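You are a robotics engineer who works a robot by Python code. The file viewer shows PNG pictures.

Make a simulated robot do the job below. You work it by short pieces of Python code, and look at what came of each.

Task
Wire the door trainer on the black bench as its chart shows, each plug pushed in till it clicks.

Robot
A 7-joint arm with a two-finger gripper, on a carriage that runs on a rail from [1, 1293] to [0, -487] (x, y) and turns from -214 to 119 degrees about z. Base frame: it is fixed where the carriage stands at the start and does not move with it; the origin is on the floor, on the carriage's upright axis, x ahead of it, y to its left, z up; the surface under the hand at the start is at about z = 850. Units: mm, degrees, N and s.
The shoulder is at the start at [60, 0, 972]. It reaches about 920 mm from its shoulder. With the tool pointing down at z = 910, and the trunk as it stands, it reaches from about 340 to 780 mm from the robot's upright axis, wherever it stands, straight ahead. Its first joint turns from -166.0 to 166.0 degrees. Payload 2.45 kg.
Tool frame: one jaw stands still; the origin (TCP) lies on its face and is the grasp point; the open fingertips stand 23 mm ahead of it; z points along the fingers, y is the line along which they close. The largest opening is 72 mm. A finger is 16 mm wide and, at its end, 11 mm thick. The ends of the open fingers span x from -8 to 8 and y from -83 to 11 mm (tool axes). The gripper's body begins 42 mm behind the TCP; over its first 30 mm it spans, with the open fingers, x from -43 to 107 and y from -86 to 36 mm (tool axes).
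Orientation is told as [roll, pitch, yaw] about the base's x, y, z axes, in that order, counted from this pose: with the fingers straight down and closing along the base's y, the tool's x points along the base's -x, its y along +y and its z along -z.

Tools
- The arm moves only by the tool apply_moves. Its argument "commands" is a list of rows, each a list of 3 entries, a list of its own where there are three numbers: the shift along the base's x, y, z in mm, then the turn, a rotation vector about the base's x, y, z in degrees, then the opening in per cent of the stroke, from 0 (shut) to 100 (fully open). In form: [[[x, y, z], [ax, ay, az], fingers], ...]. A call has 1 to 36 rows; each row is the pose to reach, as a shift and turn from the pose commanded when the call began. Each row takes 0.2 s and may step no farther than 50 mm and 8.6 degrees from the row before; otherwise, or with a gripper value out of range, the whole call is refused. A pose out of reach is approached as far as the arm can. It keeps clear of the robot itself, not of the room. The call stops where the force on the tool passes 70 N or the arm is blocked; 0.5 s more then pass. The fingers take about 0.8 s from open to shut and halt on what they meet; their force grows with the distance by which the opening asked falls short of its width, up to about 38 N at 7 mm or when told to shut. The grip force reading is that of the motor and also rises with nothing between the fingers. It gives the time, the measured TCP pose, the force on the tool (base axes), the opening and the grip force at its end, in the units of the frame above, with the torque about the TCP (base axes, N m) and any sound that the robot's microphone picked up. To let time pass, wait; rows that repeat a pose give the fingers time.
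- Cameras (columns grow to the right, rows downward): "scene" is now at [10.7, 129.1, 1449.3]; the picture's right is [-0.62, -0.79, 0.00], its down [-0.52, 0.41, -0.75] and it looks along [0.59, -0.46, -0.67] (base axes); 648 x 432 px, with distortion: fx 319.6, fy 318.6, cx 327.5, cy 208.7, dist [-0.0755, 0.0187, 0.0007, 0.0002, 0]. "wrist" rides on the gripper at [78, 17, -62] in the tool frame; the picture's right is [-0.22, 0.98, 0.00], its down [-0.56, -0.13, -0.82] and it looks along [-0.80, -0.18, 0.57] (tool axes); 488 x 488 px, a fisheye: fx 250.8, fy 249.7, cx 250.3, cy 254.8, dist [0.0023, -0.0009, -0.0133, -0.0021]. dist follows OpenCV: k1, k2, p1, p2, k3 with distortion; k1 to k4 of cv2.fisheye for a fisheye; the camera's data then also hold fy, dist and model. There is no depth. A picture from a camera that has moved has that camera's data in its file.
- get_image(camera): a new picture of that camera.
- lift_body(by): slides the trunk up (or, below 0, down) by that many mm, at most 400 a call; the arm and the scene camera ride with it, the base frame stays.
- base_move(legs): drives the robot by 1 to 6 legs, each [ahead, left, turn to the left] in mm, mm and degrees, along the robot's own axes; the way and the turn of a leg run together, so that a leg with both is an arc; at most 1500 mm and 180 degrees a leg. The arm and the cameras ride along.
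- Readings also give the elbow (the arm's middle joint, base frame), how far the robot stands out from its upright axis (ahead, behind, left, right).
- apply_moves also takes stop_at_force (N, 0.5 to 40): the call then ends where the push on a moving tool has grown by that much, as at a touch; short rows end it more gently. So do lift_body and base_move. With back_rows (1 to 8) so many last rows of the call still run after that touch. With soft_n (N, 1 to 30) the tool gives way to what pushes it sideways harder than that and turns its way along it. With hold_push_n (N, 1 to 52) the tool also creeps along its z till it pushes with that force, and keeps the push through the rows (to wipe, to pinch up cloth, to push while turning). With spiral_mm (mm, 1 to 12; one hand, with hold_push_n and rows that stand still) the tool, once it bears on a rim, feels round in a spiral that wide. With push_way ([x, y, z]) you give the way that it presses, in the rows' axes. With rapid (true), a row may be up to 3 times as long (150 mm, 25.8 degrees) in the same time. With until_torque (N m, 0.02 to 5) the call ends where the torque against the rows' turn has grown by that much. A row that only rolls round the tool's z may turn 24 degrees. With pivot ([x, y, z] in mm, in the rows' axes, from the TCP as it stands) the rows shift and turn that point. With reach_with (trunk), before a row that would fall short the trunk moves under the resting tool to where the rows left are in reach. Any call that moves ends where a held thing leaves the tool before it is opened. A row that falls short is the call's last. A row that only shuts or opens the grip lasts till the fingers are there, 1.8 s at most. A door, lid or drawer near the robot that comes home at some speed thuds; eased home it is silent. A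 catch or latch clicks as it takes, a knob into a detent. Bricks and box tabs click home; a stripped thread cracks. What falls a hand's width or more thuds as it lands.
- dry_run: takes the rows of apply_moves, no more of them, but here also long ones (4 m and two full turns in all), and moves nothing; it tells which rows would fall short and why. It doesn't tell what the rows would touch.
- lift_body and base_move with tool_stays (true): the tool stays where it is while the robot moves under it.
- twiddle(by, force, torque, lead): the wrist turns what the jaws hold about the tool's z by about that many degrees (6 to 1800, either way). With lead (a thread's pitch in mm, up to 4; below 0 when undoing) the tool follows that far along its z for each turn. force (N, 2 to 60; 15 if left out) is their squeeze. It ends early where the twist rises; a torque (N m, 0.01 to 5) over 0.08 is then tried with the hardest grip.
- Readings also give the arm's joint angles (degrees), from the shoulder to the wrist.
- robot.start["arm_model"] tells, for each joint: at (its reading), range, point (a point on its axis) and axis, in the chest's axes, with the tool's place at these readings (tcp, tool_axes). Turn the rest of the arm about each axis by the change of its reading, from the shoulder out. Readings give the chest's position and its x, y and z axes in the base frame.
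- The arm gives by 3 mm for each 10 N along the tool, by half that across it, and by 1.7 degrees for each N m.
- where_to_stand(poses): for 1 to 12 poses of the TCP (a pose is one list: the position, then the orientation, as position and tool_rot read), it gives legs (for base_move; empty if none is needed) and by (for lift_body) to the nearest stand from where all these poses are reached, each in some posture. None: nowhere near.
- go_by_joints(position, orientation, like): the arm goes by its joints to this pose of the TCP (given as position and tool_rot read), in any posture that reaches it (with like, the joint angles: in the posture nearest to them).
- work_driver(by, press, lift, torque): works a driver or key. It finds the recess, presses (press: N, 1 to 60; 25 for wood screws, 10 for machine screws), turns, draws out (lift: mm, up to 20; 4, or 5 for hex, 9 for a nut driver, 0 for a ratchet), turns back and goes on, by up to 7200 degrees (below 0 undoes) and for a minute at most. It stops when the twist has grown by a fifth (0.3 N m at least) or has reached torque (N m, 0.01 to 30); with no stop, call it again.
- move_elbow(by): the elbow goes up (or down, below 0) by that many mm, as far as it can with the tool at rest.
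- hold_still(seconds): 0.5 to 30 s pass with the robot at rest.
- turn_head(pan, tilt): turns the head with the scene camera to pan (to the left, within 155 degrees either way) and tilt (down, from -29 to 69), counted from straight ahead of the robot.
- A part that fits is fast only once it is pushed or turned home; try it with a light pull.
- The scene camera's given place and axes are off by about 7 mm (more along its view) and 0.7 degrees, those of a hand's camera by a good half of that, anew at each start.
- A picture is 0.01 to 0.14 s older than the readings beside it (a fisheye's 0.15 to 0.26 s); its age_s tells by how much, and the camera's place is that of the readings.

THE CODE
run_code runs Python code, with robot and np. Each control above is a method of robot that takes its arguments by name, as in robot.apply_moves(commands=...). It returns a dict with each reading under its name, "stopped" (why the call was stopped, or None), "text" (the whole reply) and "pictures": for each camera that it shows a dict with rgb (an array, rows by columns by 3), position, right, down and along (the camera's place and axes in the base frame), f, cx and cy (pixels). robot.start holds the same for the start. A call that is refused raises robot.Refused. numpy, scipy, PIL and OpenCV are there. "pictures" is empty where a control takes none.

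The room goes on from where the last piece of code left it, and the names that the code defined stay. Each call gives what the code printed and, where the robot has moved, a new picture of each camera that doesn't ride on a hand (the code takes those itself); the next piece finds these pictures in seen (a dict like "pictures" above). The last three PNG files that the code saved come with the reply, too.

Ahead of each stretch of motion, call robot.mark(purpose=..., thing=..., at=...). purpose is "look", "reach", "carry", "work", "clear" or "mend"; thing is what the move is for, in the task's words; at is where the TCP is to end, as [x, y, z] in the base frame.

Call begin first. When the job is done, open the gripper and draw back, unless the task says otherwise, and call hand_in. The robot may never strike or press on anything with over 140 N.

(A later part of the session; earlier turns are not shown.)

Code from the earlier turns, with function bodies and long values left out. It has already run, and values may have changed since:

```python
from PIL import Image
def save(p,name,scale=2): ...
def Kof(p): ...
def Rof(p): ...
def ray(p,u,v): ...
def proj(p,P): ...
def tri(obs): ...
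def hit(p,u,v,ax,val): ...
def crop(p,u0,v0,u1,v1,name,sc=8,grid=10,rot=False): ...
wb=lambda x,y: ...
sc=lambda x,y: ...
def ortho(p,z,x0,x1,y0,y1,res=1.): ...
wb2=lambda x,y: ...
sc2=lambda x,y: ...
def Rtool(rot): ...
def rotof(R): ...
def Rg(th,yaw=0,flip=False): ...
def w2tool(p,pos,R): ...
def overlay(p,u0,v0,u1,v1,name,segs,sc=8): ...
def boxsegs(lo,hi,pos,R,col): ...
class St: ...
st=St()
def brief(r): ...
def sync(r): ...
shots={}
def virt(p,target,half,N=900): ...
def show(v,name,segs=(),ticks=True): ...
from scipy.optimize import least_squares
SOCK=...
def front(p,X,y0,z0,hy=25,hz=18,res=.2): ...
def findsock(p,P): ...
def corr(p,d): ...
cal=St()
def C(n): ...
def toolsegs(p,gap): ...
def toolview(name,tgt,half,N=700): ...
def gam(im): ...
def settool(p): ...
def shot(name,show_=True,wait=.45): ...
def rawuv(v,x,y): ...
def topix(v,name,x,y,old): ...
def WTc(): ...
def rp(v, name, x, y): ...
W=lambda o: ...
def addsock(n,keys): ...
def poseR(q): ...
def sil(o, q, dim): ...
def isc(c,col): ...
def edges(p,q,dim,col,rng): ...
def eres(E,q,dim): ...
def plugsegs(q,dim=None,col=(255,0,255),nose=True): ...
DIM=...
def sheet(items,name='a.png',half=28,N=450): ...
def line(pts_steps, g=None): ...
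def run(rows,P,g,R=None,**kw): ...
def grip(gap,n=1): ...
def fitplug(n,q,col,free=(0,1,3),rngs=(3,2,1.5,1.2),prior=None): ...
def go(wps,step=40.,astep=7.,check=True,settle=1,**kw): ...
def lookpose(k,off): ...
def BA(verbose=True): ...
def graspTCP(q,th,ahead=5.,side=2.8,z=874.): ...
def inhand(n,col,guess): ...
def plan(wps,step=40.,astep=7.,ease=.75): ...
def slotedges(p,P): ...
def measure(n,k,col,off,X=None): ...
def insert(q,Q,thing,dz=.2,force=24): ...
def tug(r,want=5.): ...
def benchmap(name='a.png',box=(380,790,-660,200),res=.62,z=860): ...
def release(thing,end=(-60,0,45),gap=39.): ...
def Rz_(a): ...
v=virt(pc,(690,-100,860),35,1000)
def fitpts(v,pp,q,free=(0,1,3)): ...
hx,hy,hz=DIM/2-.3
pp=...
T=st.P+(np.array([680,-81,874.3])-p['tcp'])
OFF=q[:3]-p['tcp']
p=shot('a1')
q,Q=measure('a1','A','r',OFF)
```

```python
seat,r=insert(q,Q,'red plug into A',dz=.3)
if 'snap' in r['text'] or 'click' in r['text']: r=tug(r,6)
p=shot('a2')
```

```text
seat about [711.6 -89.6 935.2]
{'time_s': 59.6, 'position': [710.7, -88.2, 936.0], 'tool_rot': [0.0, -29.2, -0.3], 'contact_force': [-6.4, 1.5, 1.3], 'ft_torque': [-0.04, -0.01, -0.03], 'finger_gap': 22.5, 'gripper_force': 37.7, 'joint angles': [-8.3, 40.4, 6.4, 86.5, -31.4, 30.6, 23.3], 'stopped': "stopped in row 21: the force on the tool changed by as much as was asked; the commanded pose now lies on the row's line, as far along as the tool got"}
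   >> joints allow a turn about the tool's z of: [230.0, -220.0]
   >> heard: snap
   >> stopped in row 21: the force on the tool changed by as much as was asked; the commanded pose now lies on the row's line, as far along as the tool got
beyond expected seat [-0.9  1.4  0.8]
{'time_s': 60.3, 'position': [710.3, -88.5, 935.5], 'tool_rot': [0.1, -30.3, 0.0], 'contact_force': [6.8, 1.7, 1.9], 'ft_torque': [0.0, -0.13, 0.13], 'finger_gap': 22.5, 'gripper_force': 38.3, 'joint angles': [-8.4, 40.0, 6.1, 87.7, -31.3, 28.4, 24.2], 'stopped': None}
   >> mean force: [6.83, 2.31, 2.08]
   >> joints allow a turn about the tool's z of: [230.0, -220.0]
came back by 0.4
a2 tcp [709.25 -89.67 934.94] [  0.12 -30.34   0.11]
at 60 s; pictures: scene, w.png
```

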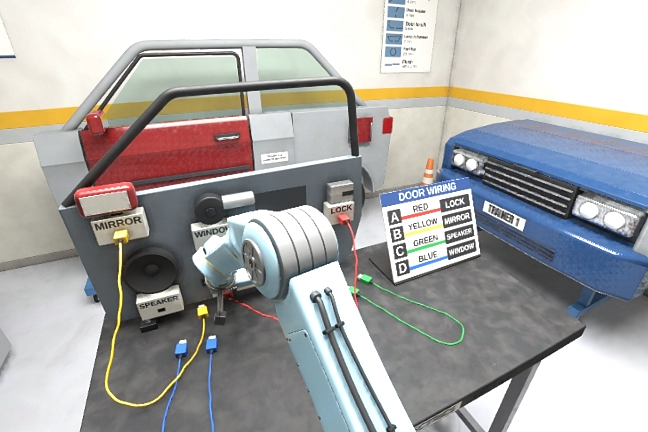

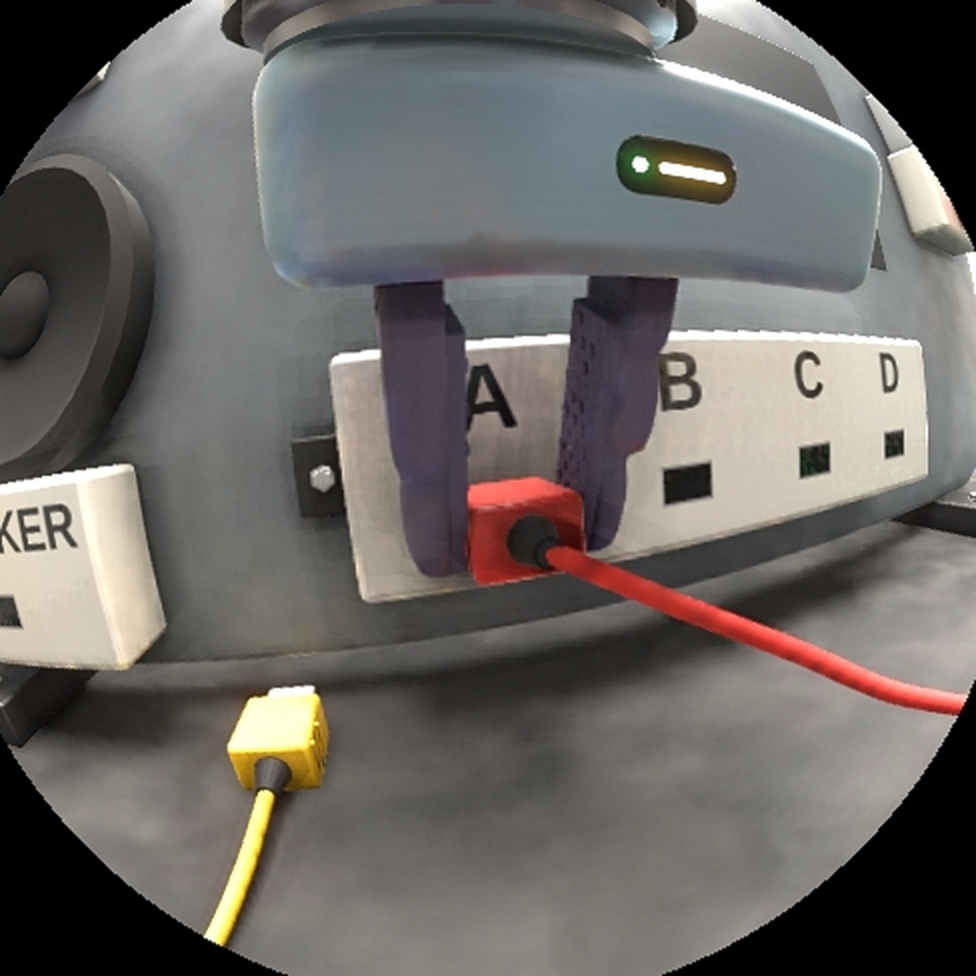

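```python
addsock('a1','A C D SPK'); addsock('a2','B C D'); addsock('r2d','C D SPK'); BA()
for n in('a1','a2','r2d'): print(n,cal.e[n].round(2))
def Ce(n): return corr(shots[n],cal.w+cal.e.get(n,0))
_C=C; C=Ce
qy1=fitplug(['a1','a2','r2d'],[738,-30,860.7,-2,0,0],'y',(0,1,2,3)); sheet([('a1',qy1),('a2',qy1),('r2d',qy1)])
C=_C
```

```text
a1 A [ 0.   -0.51 -0.42] 17.4 10.3
a1 C [ 0.   -1.35 -0.39] 17.6 10.5
a1 D [ 0.   -1.88 -0.32] 17.6 10.7
a1 SPK [ 0.    1.19 -0.76] 17.7 10.7
a2 B [ 0.   -0.11 -0.5 ] 17.4 10.3
a2 C [ 0.   -0.19 -0.51] 17.5 10.3
a2 D [ 0.   -0.25 -0.55] 17.5 10.4
r2d C [ 0.   -0.98 -0.82] 17.6 10.5
r2d D [ 0.   -1.22 -0.8 ] 17.6 10.5
r2d SPK [ 0.    0.48 -0.95] 17.7 10.6
wrist [-2.96 -2.48  1.06  0.13  0.3  -0.25] rms px 0.06 slope 1.9 fg [ 7.2  0.5 19.9] cam [ 79.6  14.7 -60.2]
{'A': [733.6, -101.3, 921.8], 'B': [733.5, -159.3, 921.8], 'C': [733.4, -217.3, 921.8], 'D': [733.3, -275.3, 921.8], 'SPK': [733.9, 61.3, 906.9], 'WIN': [733.6, -98.4, 1071.6], 'MIR': [734.0, 91.5, 1136.6], 'LOCK': [733.0, -437.9, 1061.7]}
a1 [ 0.29  0.04  0.78 -0.   -0.    0.02]
a2 [-0.11  0.07 -0.09 -0.01 -0.01 -0.02]
r2d [ 0.25  0.5   0.12 -0.03  0.03 -0.01]
fit ['a1', 'a2', 'r2d'] [735.95 -31.13 860.68  -2.27   0.     0.  ] 125 0.47
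at 60 s; pictures: a.png
```

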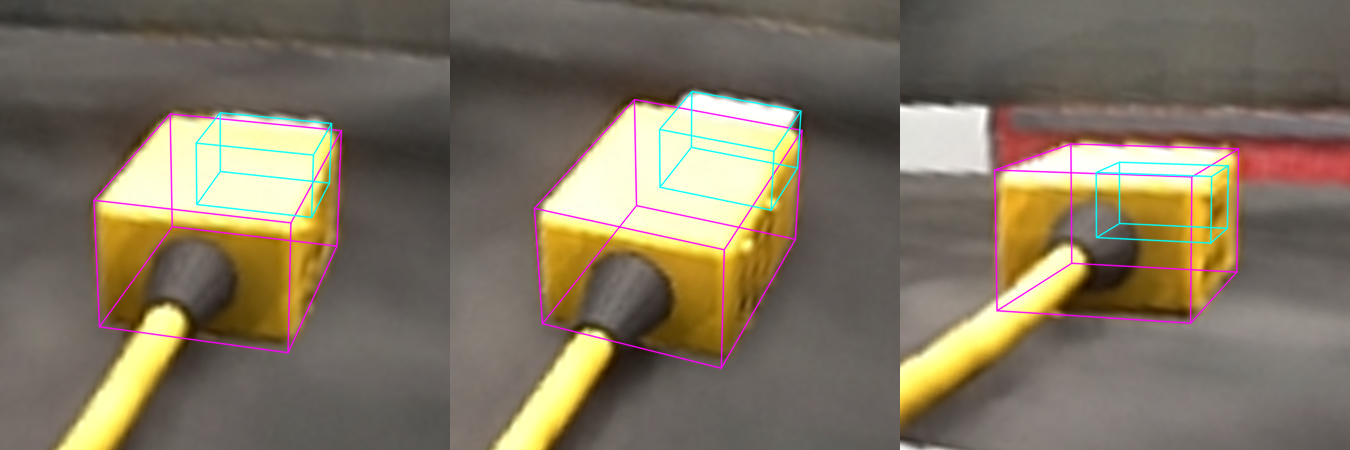

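```python
release('red plug',(-52,20,38),gap=40)
G=np.array([720.5,.5,874.3])
robot.mark(purpose='reach',thing='yellow plug',at=[float(x) for x in G])
go([((662,-15,945),Rg(31),48),(G+[-20,0,19],Rg(32),51)],step=25,settle=3)
p=shot('y1a')
q=fitplug('y1a',qy1,'y',(0,1,2),prior=[1.5,2,2]); sheet([('y1a',q)],N=700)
for k in ('SPK','C','D'):
    f,_=findsock(C('y1a'),SOCK[k]); print(k,f and (f['Q']-SOCK[k]).round(2))
```

```text
{'time_s': 62.0, 'position': [654.0, -71.0, 972.5], 'tool_rot': [-0.1, -29.7, -0.2], 'contact_force': [0.0, -0.6, 0.6], 'ft_torque': [-0.01, -0.01, -0.02], 'finger_gap': 39.8, 'gripper_force': 0.1, 'joint angles': [-12.7, 31.3, 4.1, 96.7, -31.7, 29.1, 28.1], 'stopped': None}
   >> joints allow a turn about the tool's z of: [230.0, -220.0]
{'time_s': 63.8, 'position': [695.8, -1.6, 892.4], 'tool_rot': [-0.1, -31.6, -0.2], 'contact_force': [-0.4, 0.6, 0.8], 'ft_torque': [-0.03, -0.02, -0.03], 'finger_gap': 50.7, 'gripper_force': 0.0, 'joint angles': [-22.6, 44.9, -2.4, 86.8, -33.6, 24.2, 38.9], 'stopped': None}
   >> mean force: [0.0, 0.0, 0.15]
   >> joints allow a turn about the tool's z of: [220.0, -230.0]
y1a tcp [697.52  -2.07 891.83] [ -0.04 -31.64  -0.25]
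fit y1a [732.56 -29.73 862.26  -2.27   0.     0.  ] 50 0.7
SPK [0.   0.07 0.36]
C [ 0.   -0.76  0.79]
D [ 0.   -0.72  0.52]
at 64 s; pictures: scene, w.png, a.png
```

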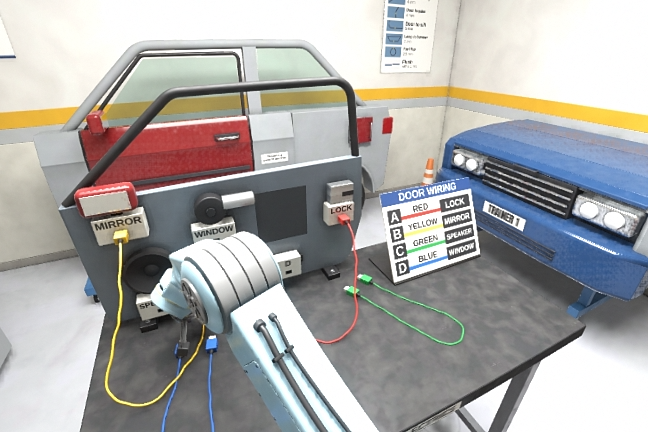

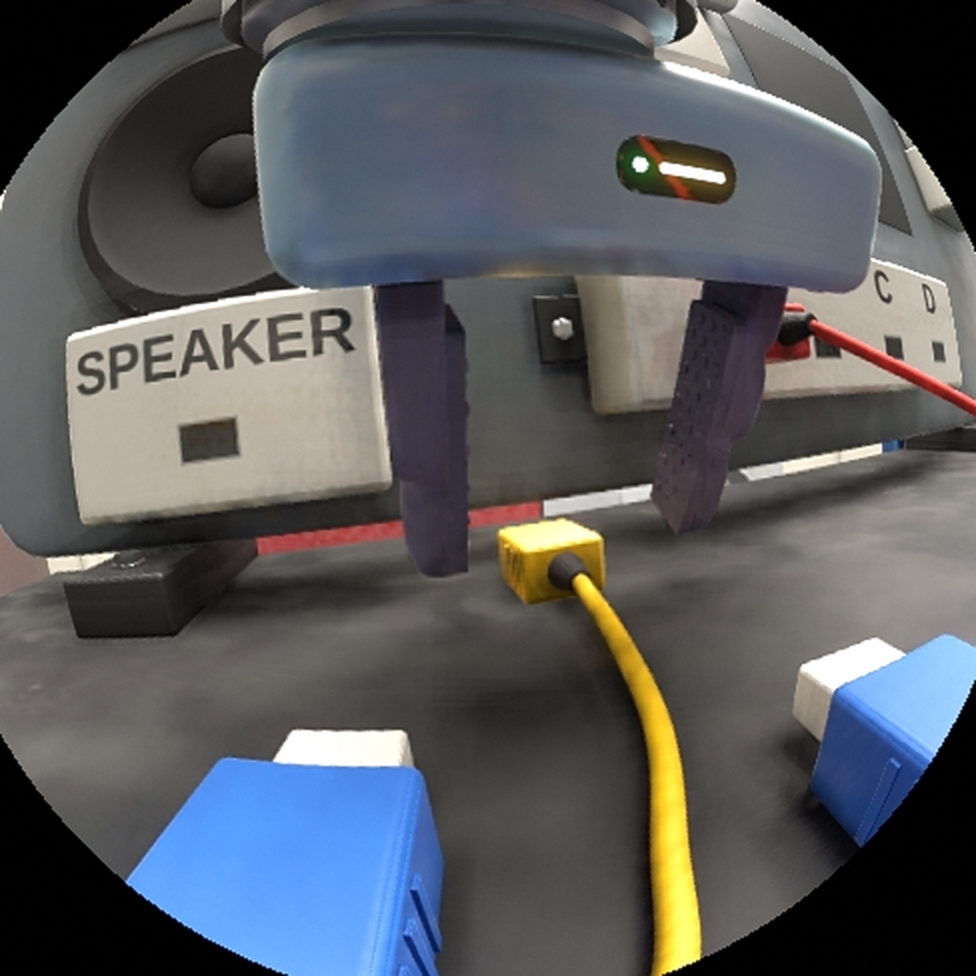

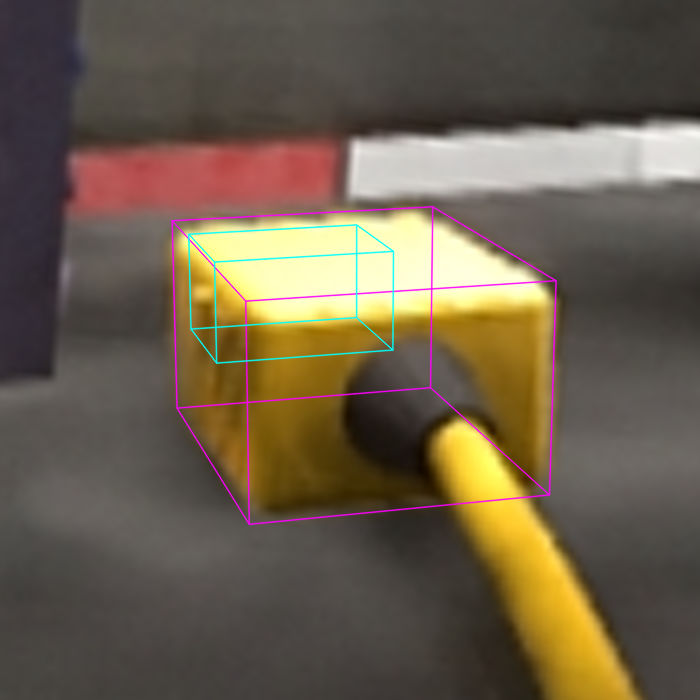

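```python
st.P=(np.array(st.last['position'])+p['tcp'])/2; st.R=p['R']
T=st.P+[23,2.3,-17.2]
rows,P,g=line([(T+[-4,0,3.5],5),(T,1.6)])
r=run(rows,P,g,stop_at_force=4)
p=shot('y1b')
q=fitplug('y1b',qy1,'y',(0,1,2),prior=[2,2,2]); print(q[:3]-p['tcp'])
```

```text
{'time_s': 65.9, 'position': [719.8, 0.4, 875.0], 'tool_rot': [-0.1, -31.6, -0.3], 'contact_force': [-0.2, -0.5, -0.2], 'ft_torque': [-0.02, 0.02, 0.01], 'finger_gap': 50.7, 'gripper_force': 0.2, 'joint angles': [-21.4, 48.9, -1.3, 81.3, -33.3, 25.7, 37.0], 'stopped': None}
   >> joints allow a turn about the tool's z of: [210.0, -230.0]
y1b tcp [719.94   0.79 874.44] [  0.01 -31.71  -0.24]
fit y1b [732.99 -28.65 860.48  -2.27   0.     0.  ] 45 0.54
[ 13.04588969 -29.44764936 -13.95871926]
at 66 s; pictures: scene, w.png
```

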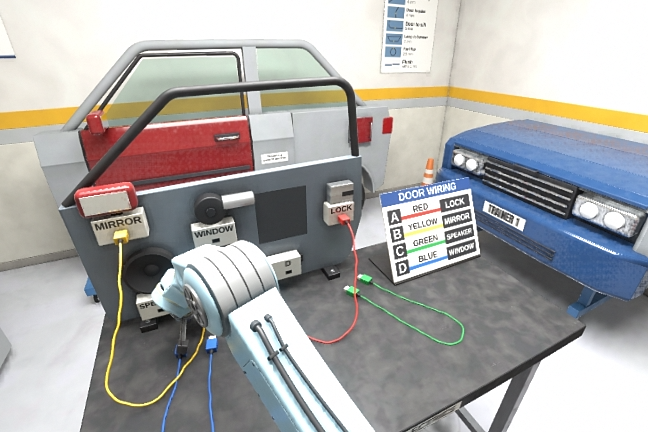

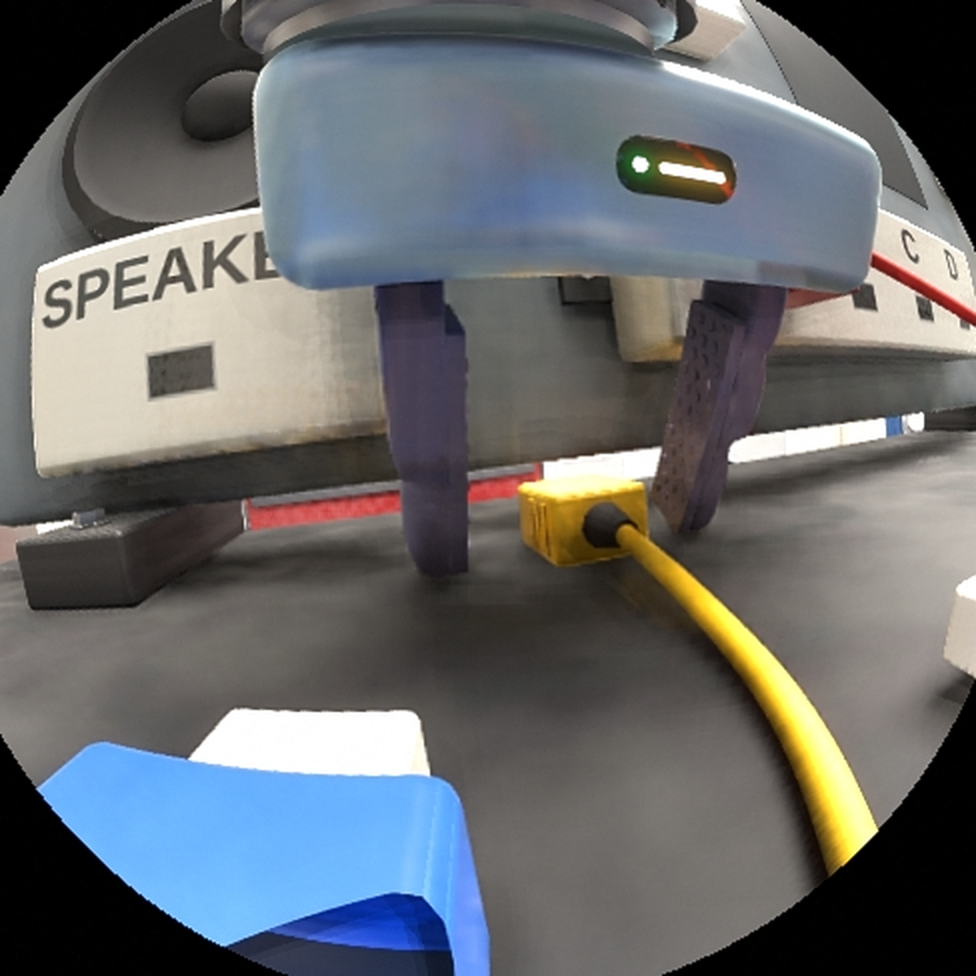

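```python
rows=[[[0,0,0],[0,0,0],x/72*100] for x in (42,33,25,0)]
run(rows,st.P,0.)
p=shot('y1c'); OFF=np.array([13.5,-st.last['finger_gap']/2,-13.9])
q=fitplug('y1c',np.r_[p['tcp']+OFF,0,0,0],'y',(0,2),prior=[1.5,1.5]); OFF=q[:3]-p['tcp']; print(OFF); sheet([('y1c',q)],N=700)
```

```text
{'time_s': 67.7, 'position': [719.7, 0.3, 875.1], 'tool_rot': [-0.1, -31.6, -0.3], 'contact_force': [0.4, 0.2, 0.7], 'ft_torque': [0.01, 0.01, 0.0], 'finger_gap': 22.7, 'gripper_force': 38.4, 'joint angles': [-21.4, 48.9, -1.4, 81.3, -33.3, 25.7, 37.1], 'stopped': None}
   >> mean force: [0.0, -0.13, 0.27]
   >> joints allow a turn about the tool's z of: [210.0, -230.0]
y1c tcp [719.94   0.65 874.57] [ -0.02 -31.72  -0.25]
fit y1c [735.64 -10.7  860.53   0.     0.     0.  ] 46 0.48
[ 15.69626697 -11.35       -14.03965545]
at 68 s; pictures: scene, w.png, a.png
```

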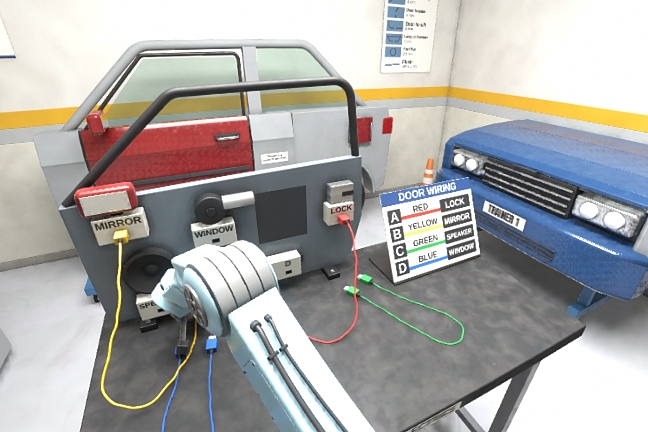

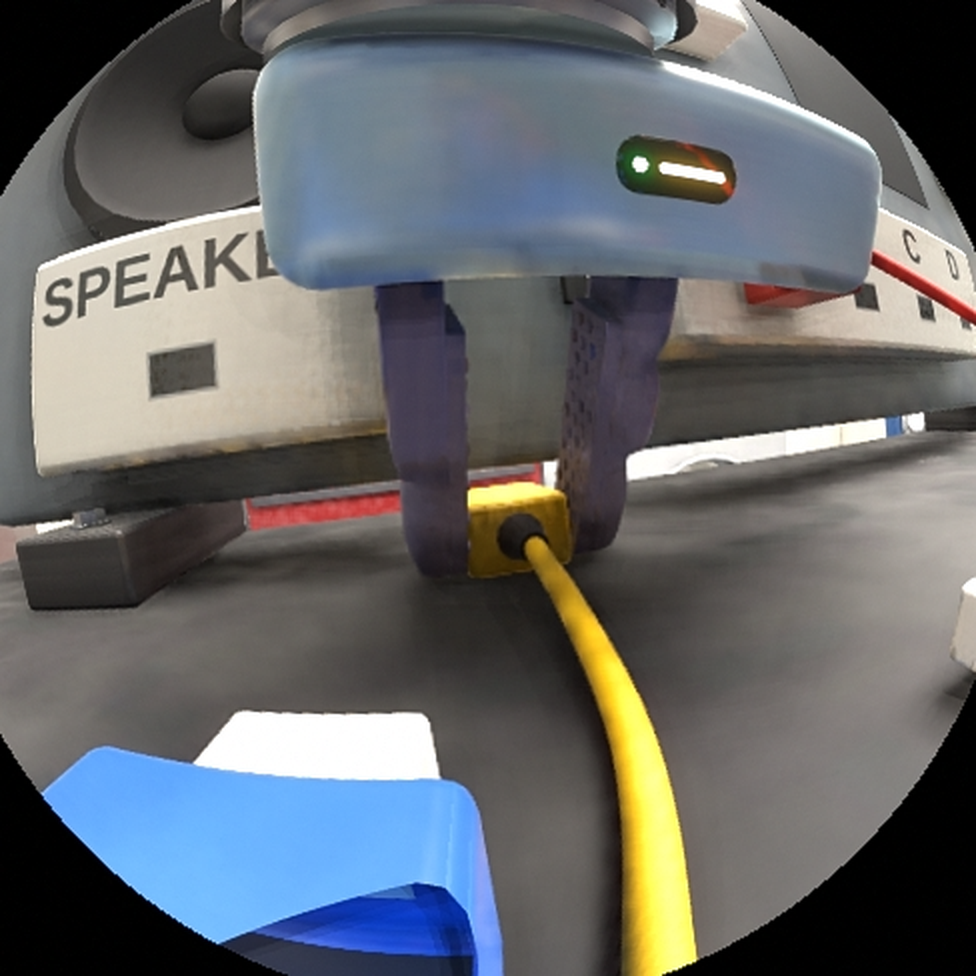

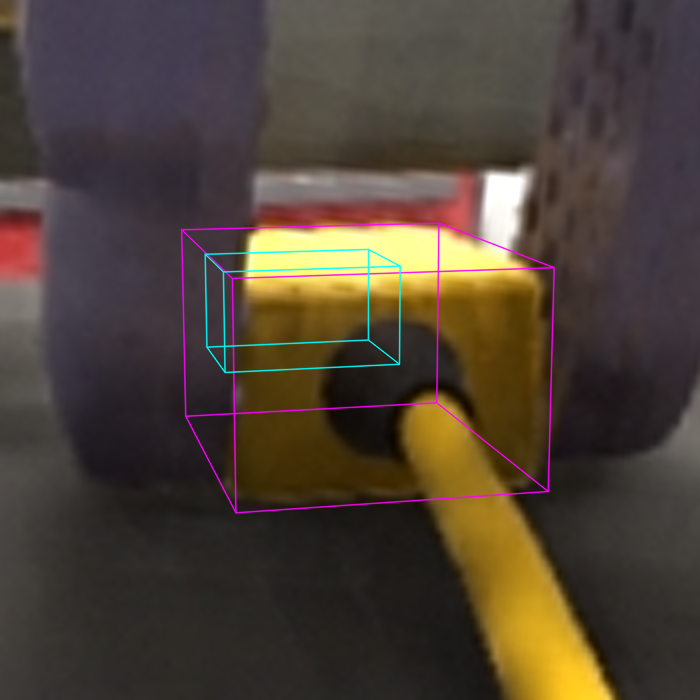

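```python
def lookpose(k,off,gap=11,dy=10,dz=13): return SOCK[k]-off+[-27-gap,dy,-dz]
OFF=np.array([15,-11.35,-13.9])
robot.mark(purpose='carry',thing='yellow plug',at=[float(x) for x in SOCK['B']-OFF-[17,0,0]])
Rh=st.R; Rh=Rz_(.25)@Rh
go([((698,2,890),None,None),((660,0,955),Rh,None),((630,-65,1010),None,None),((645,-135,985),None,None),(lookpose('B',OFF),None,None)],step=30,settle=3)
p=shot('b1')
q,Q=measure('b1','B','y',OFF)
```

```text
{'time_s': 71.6, 'position': [682.4, -137.7, 922.7], 'tool_rot': [0.0, -31.7, 0.2], 'contact_force': [0.3, 0.5, 0.4], 'ft_torque': [-0.03, 0.02, -0.01], 'finger_gap': 22.7, 'gripper_force': 37.6, 'joint angles': [-6.1, 36.4, 2.7, 97.8, -25.9, 17.8, 22.3], 'stopped': None}
   >> mean force: [0.41, 0.0, -0.12]
   >> joints allow a turn about the tool's z of: [240.0, -220.0]
b1 tcp [ 680.77 -137.23  922.93] [ -0.   -31.64   0.22]
fit b1 [ 697.13 -148.58  908.4     0.      0.      0.  ] 31 0.75
plug-tcp [ 16.37 -11.35 -14.53] slot [ 733.51 -159.22  921.69] vs model [ 0.    0.1  -0.15] 17.58 10.12 slot-plug [ 36.38 -10.64  13.29]
at 72 s; pictures: scene, w.png, a.png
```

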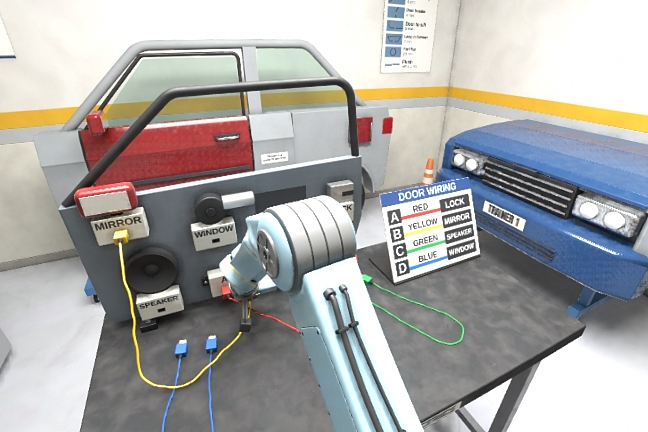

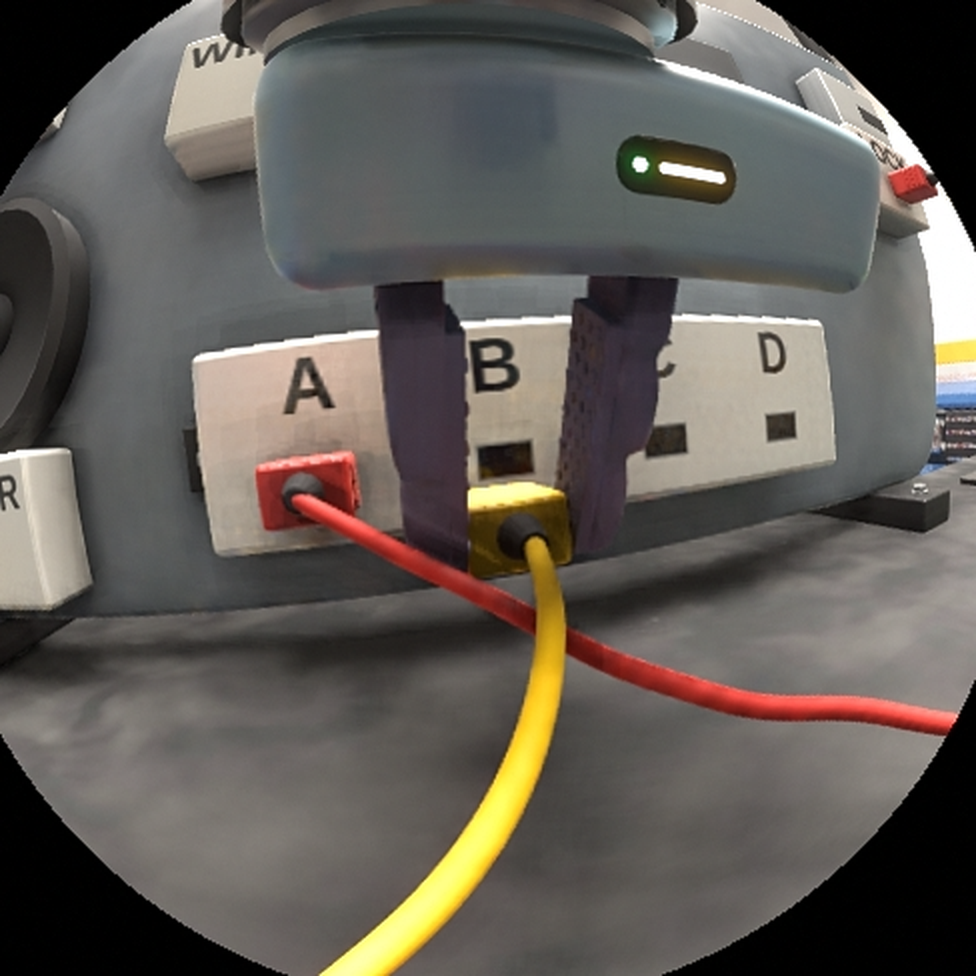

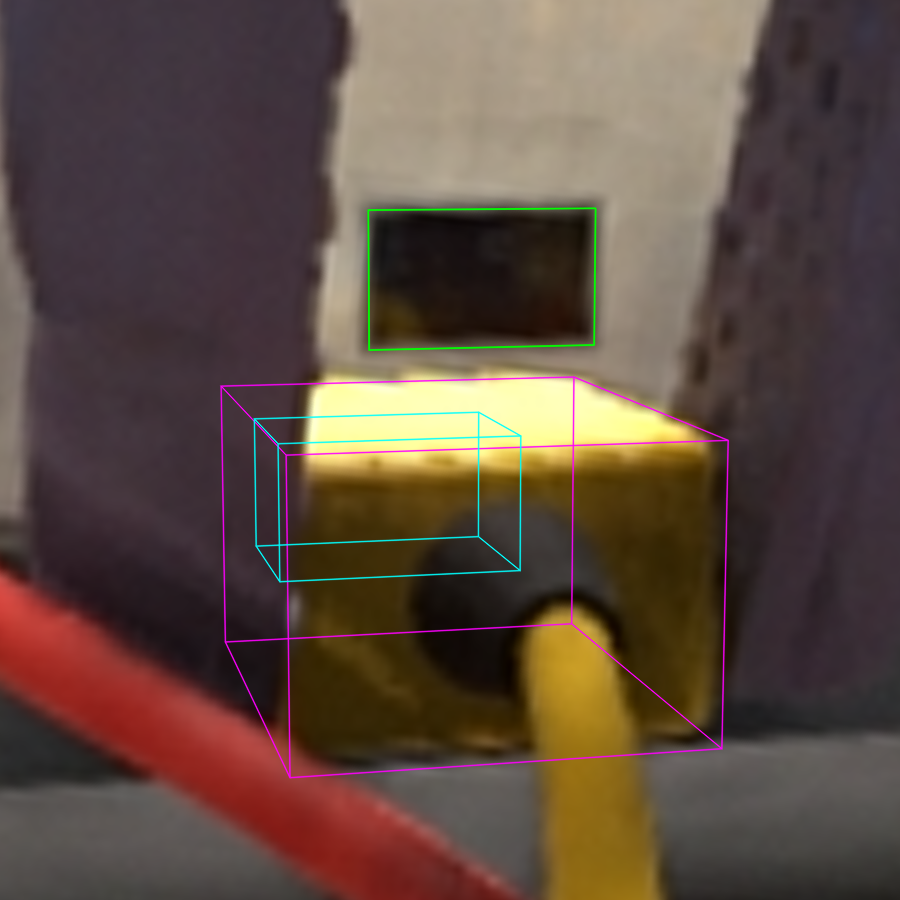

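```python
seat,r=insert(q,Q,'yellow plug into B',dz=0.)
if 'snap' in r['text'] or 'click' in r['text']: r=tug(r,5)
p=shot('b2')
S8=benchmap('a.png',(300,790,-660,200))
```

```text
seat about [ 699.8 -148.6  936. ]
{'time_s': 76.3, 'position': [699.4, -146.0, 937.1], 'tool_rot': [-0.2, -31.1, -0.1], 'contact_force': [-5.7, 1.7, 1.4], 'ft_torque': [0.02, 0.09, -0.03], 'finger_gap': 22.7, 'gripper_force': 37.6, 'joint angles': [-2.0, 37.6, 7.2, 92.5, -28.9, 23.8, 19.9], 'stopped': "stopped in row 20: the force on the tool changed by as much as was asked; the commanded pose now lies on the row's line, as far along as the tool got"}
   >> joints allow a turn about the tool's z of: [240.0, -220.0]
   >> heard: snap
   >> stopped in row 20: the force on the tool changed by as much as was asked; the commanded pose now lies on the row's line, as far along as the tool got
beyond expected seat [-0.4  2.6  1.1]
{'time_s': 76.9, 'position': [700.9, -148.1, 936.2], 'tool_rot': [-0.4, -31.8, 0.5], 'contact_force': [2.7, 0.6, 2.0], 'ft_torque': [-0.02, -0.09, -0.01], 'finger_gap': 22.7, 'gripper_force': 38.1, 'joint angles': [-2.2, 37.3, 6.8, 93.3, -28.9, 22.2, 20.5], 'stopped': None}
   >> mean force: [2.82, 1.04, 1.66]
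   >> joints allow a turn about the tool's z of: [240.0, -220.0]
came back by -1.5
b2 tcp [ 698.78 -147.81  935.2 ] [ -0.3  -31.99   0.52]
at 77 s; pictures: scene, w.png, a.png
```

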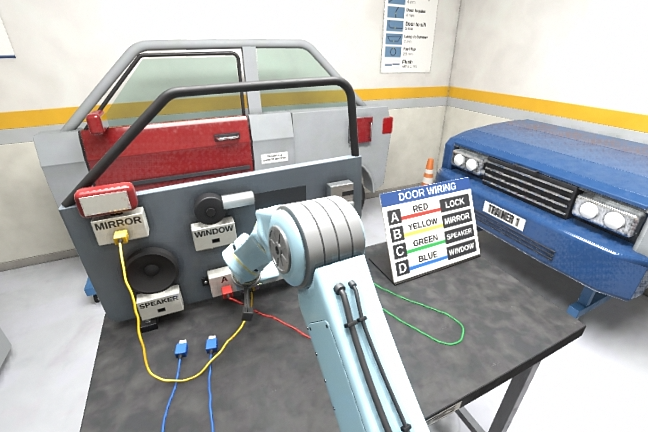

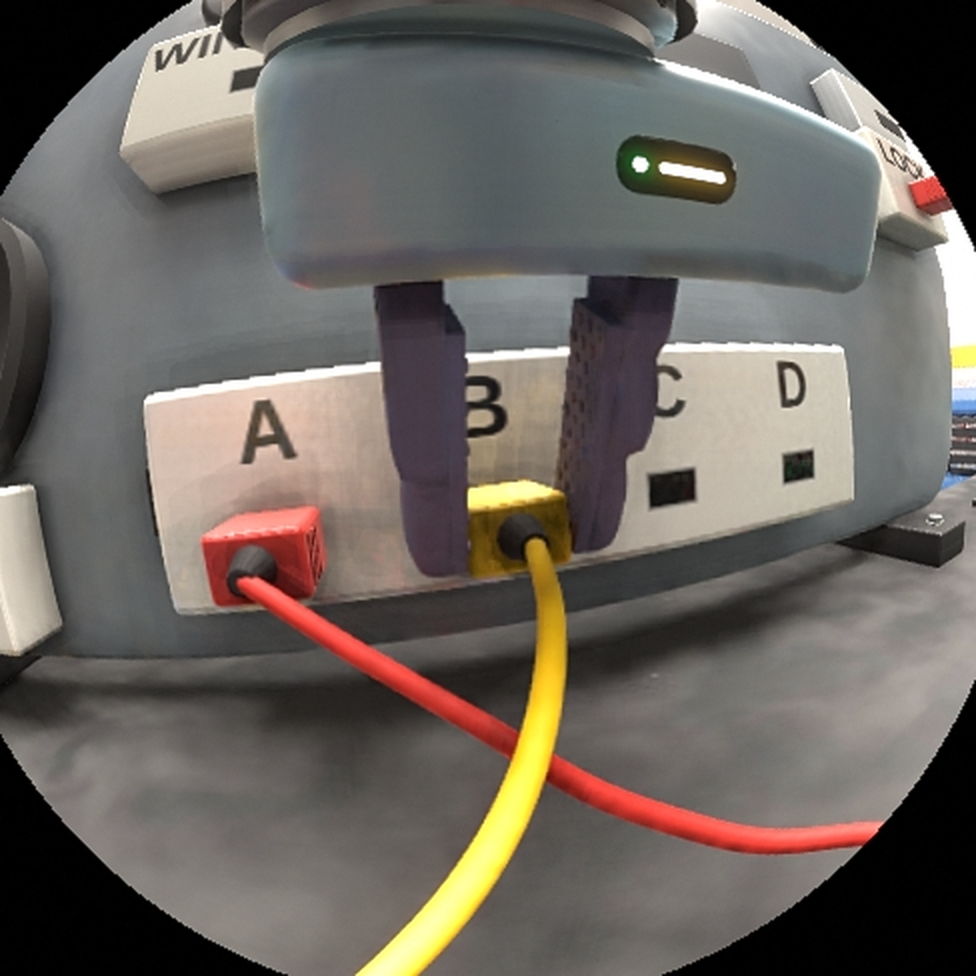

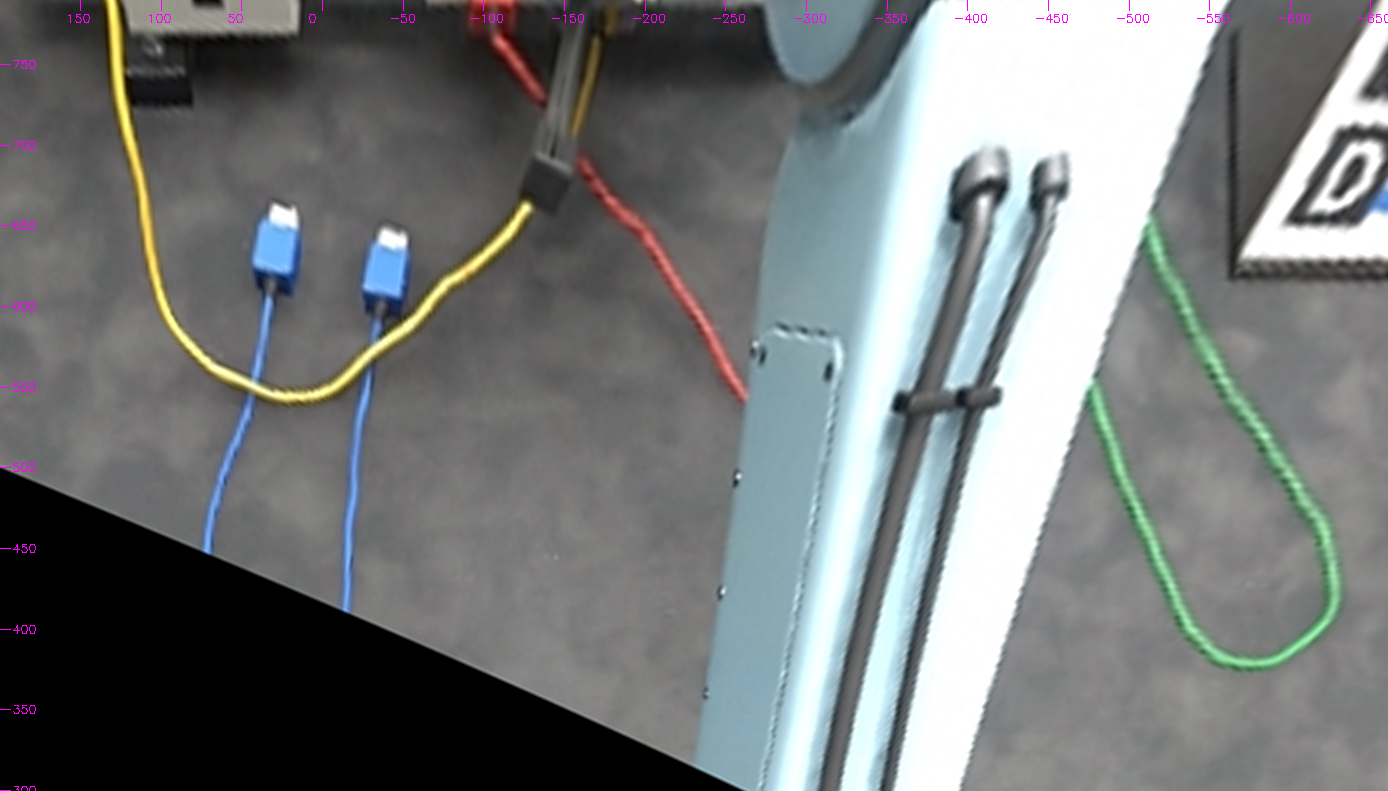

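```python
def resync(r=None):
    r=r or st.last; st.P=np.array(r['position'],float)
def release(thing,end=(-60,0,45),gap=39.):
    g=gap/72*100; robot.mark(purpose='clear',thing=thing,at=[float(x) for x in st.P+end])
    F=np.array(st.last.get('mean force',st.last['contact_force'])); b=st.P-F*[.27,.2,.25]
    rows=[[[.8,1,0],[0,0,0],g*.9],[[.8,3,0],[0,0,0],g],[[-6,4,10],[0,0,0],g],[[-22,4,28],[0,0,0],g],[[-43,3,40],[0,0,0],g],[list(map(float,end)),[0,0,0],g]]
    R=st.Rcmd
    return run(rows,b+end,g,R)
st.Rcmd=Rh
release('yellow plug',(-62,15,46),gap=36)
qb1=np.array([614.5,-39,860.7,-10.5,0,0]); G=graspTCP(qb1,30,ahead=1,side=3,z=874.4); print(G)
robot.mark(purpose='reach',thing='blue plug',at=[float(x) for x in G])
go([((603,-55,955),Rg(31,-7),None),(G+Rz_(-10.5)@[-14,0,26],Rg(30,-10.5),31)],step=25,settle=3)
p=shot('bl1')
Image.fromarray(ortho(C('bl1'),856,560,680,-120,30,.15)).save('b.png')
q=fitplug('bl1',qb1,'b',(0,1,2,3),prior=[2,2,1,3]); sheet([('bl1',q)],N=700)
```

```text
{'time_s': 78.6, 'position': [635.4, -134.5, 981.8], 'tool_rot': [0.0, -31.5, 0.3], 'contact_force': [0.5, 1.2, 0.2], 'ft_torque': [0.01, 0.02, 0.02], 'finger_gap': 35.4, 'gripper_force': 0.1, 'joint angles': [-4.3, 26.6, 6.3, 103.9, -28.3, 23.0, 22.3], 'stopped': None}
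   >> joints allow a turn about the tool's z of: [240.0, -220.0]
[608.3956131  -23.04520579 874.4       ]
{'time_s': 80.6, 'position': [592.2, -21.0, 901.4], 'tool_rot': [-0.2, -29.8, -10.4], 'contact_force': [0.3, -0.1, 0.1], 'ft_torque': [-0.02, -0.02, 0.04], 'finger_gap': 31.0, 'gripper_force': 0.1, 'joint angles': [-37.0, 34.6, -16.4, 107.7, -34.0, 18.6, 57.7], 'stopped': None}
   >> mean force: [-0.22, -0.11, -0.27]
   >> joints allow a turn about the tool's z of: [210.0, -250.0]
bl1 tcp [592.95 -21.98 901.55] [ -0.   -29.93 -10.3 ]
fit bl1 [612.84 -39.35 861.4  -11.49   0.     0.  ] 64 0.5
at 81 s; pictures: scene, w.png, b.png, a.png
```

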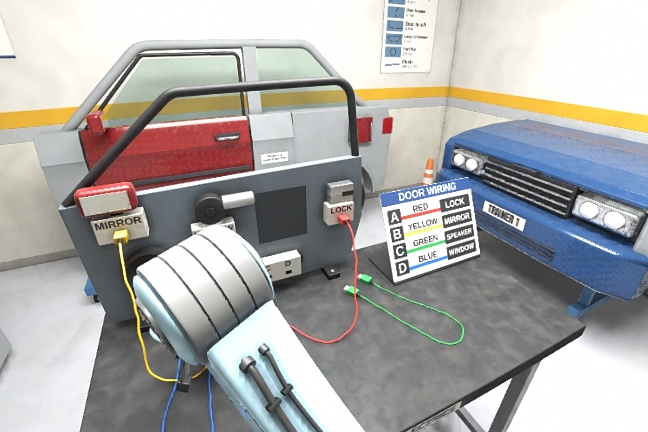

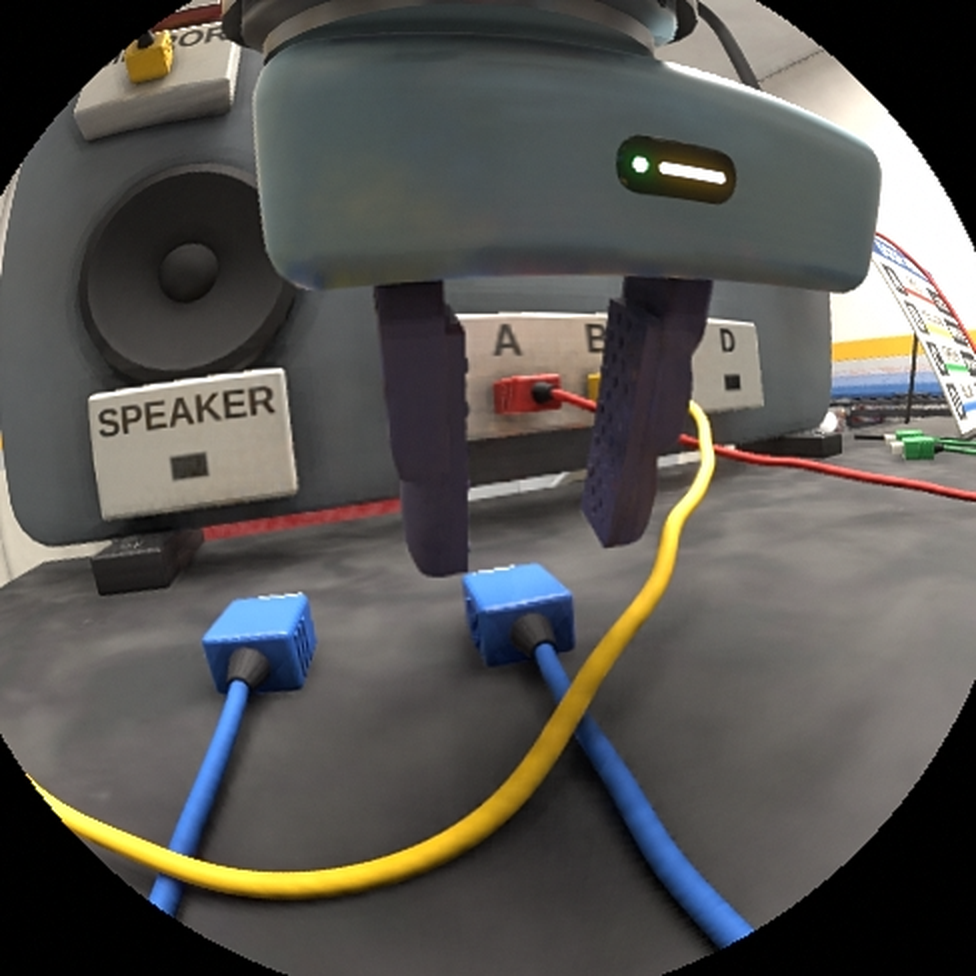

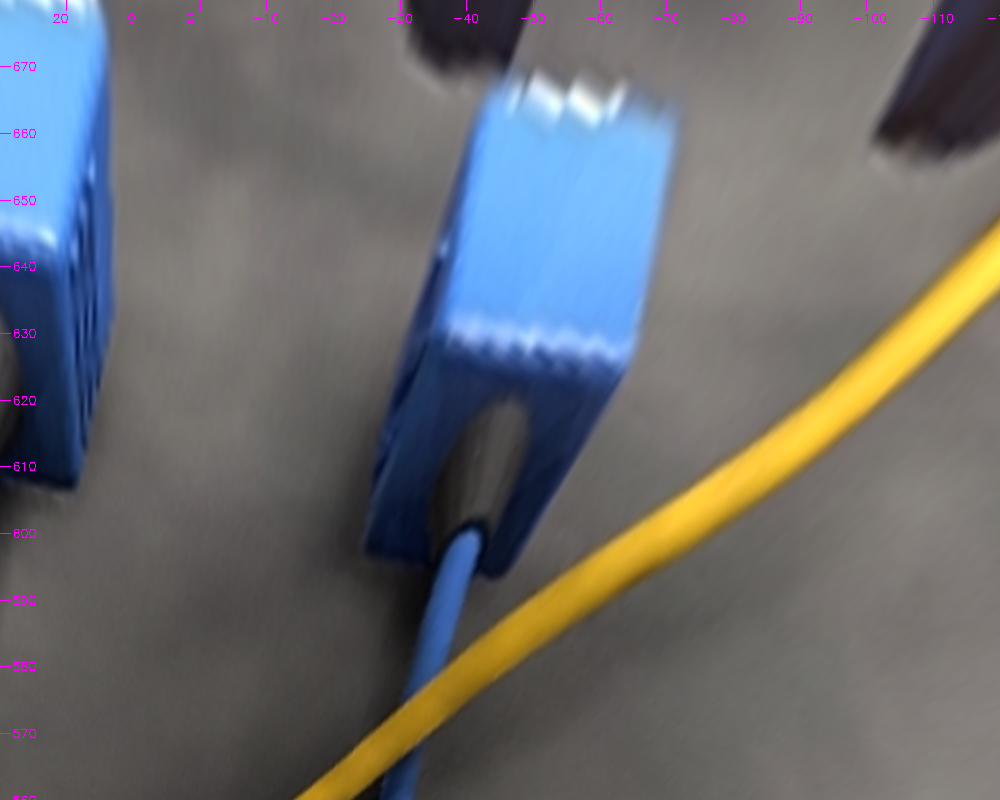

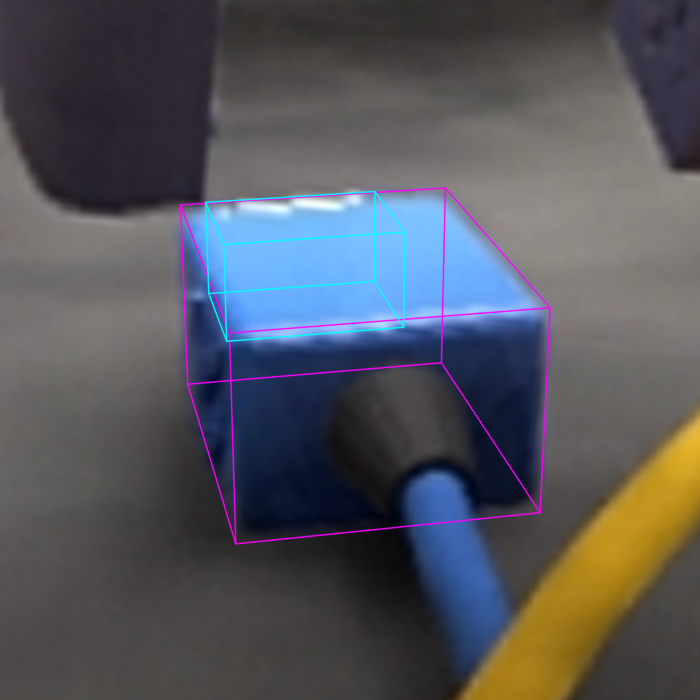

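```python
qb1=np.array([613.5,-39.3,861,-11,0,0]); G=graspTCP(qb1,30,ahead=0.5,side=3.2,z=874.8); print(G)
T=st.P+G-p['tcp']; st.R=p['R']; st.Rcmd=st.R
rows,P,g=line([(T+[-2,.4,10],5),(T+[0,0,3],3.5),(T,1.5)])
r=run(rows,P,g,stop_at_force=4)
p=shot('bl2')
q=fitplug('bl2',qb1,'b',(0,1,2),prior=[2,2,1]); print(Rz_(10.3)@(q[:3]-p['tcp']))
```

```text
[608.00737673 -23.18060585 874.8       ]
{'time_s': 82.9, 'position': [607.4, -20.6, 873.4], 'tool_rot': [-0.2, -29.8, -10.3], 'contact_force': [-0.1, 0.0, -0.1], 'ft_torque': [0.0, 0.02, -0.02], 'finger_gap': 31.0, 'gripper_force': 0.0, 'joint angles': [-36.1, 38.8, -16.7, 105.7, -33.1, 15.7, 58.7], 'stopped': None}
   >> joints allow a turn about the tool's z of: [210.0, -260.0]
bl2 tcp [607.2  -22.26 874.8 ] [ -0.17 -30.05 -10.18]
fit bl2 [611.2  -38.97 860.53 -11.     0.     0.  ] 59 0.9
[  6.91672358 -15.72636662 -14.27396035]
at 83 s; pictures: scene, w.png
```

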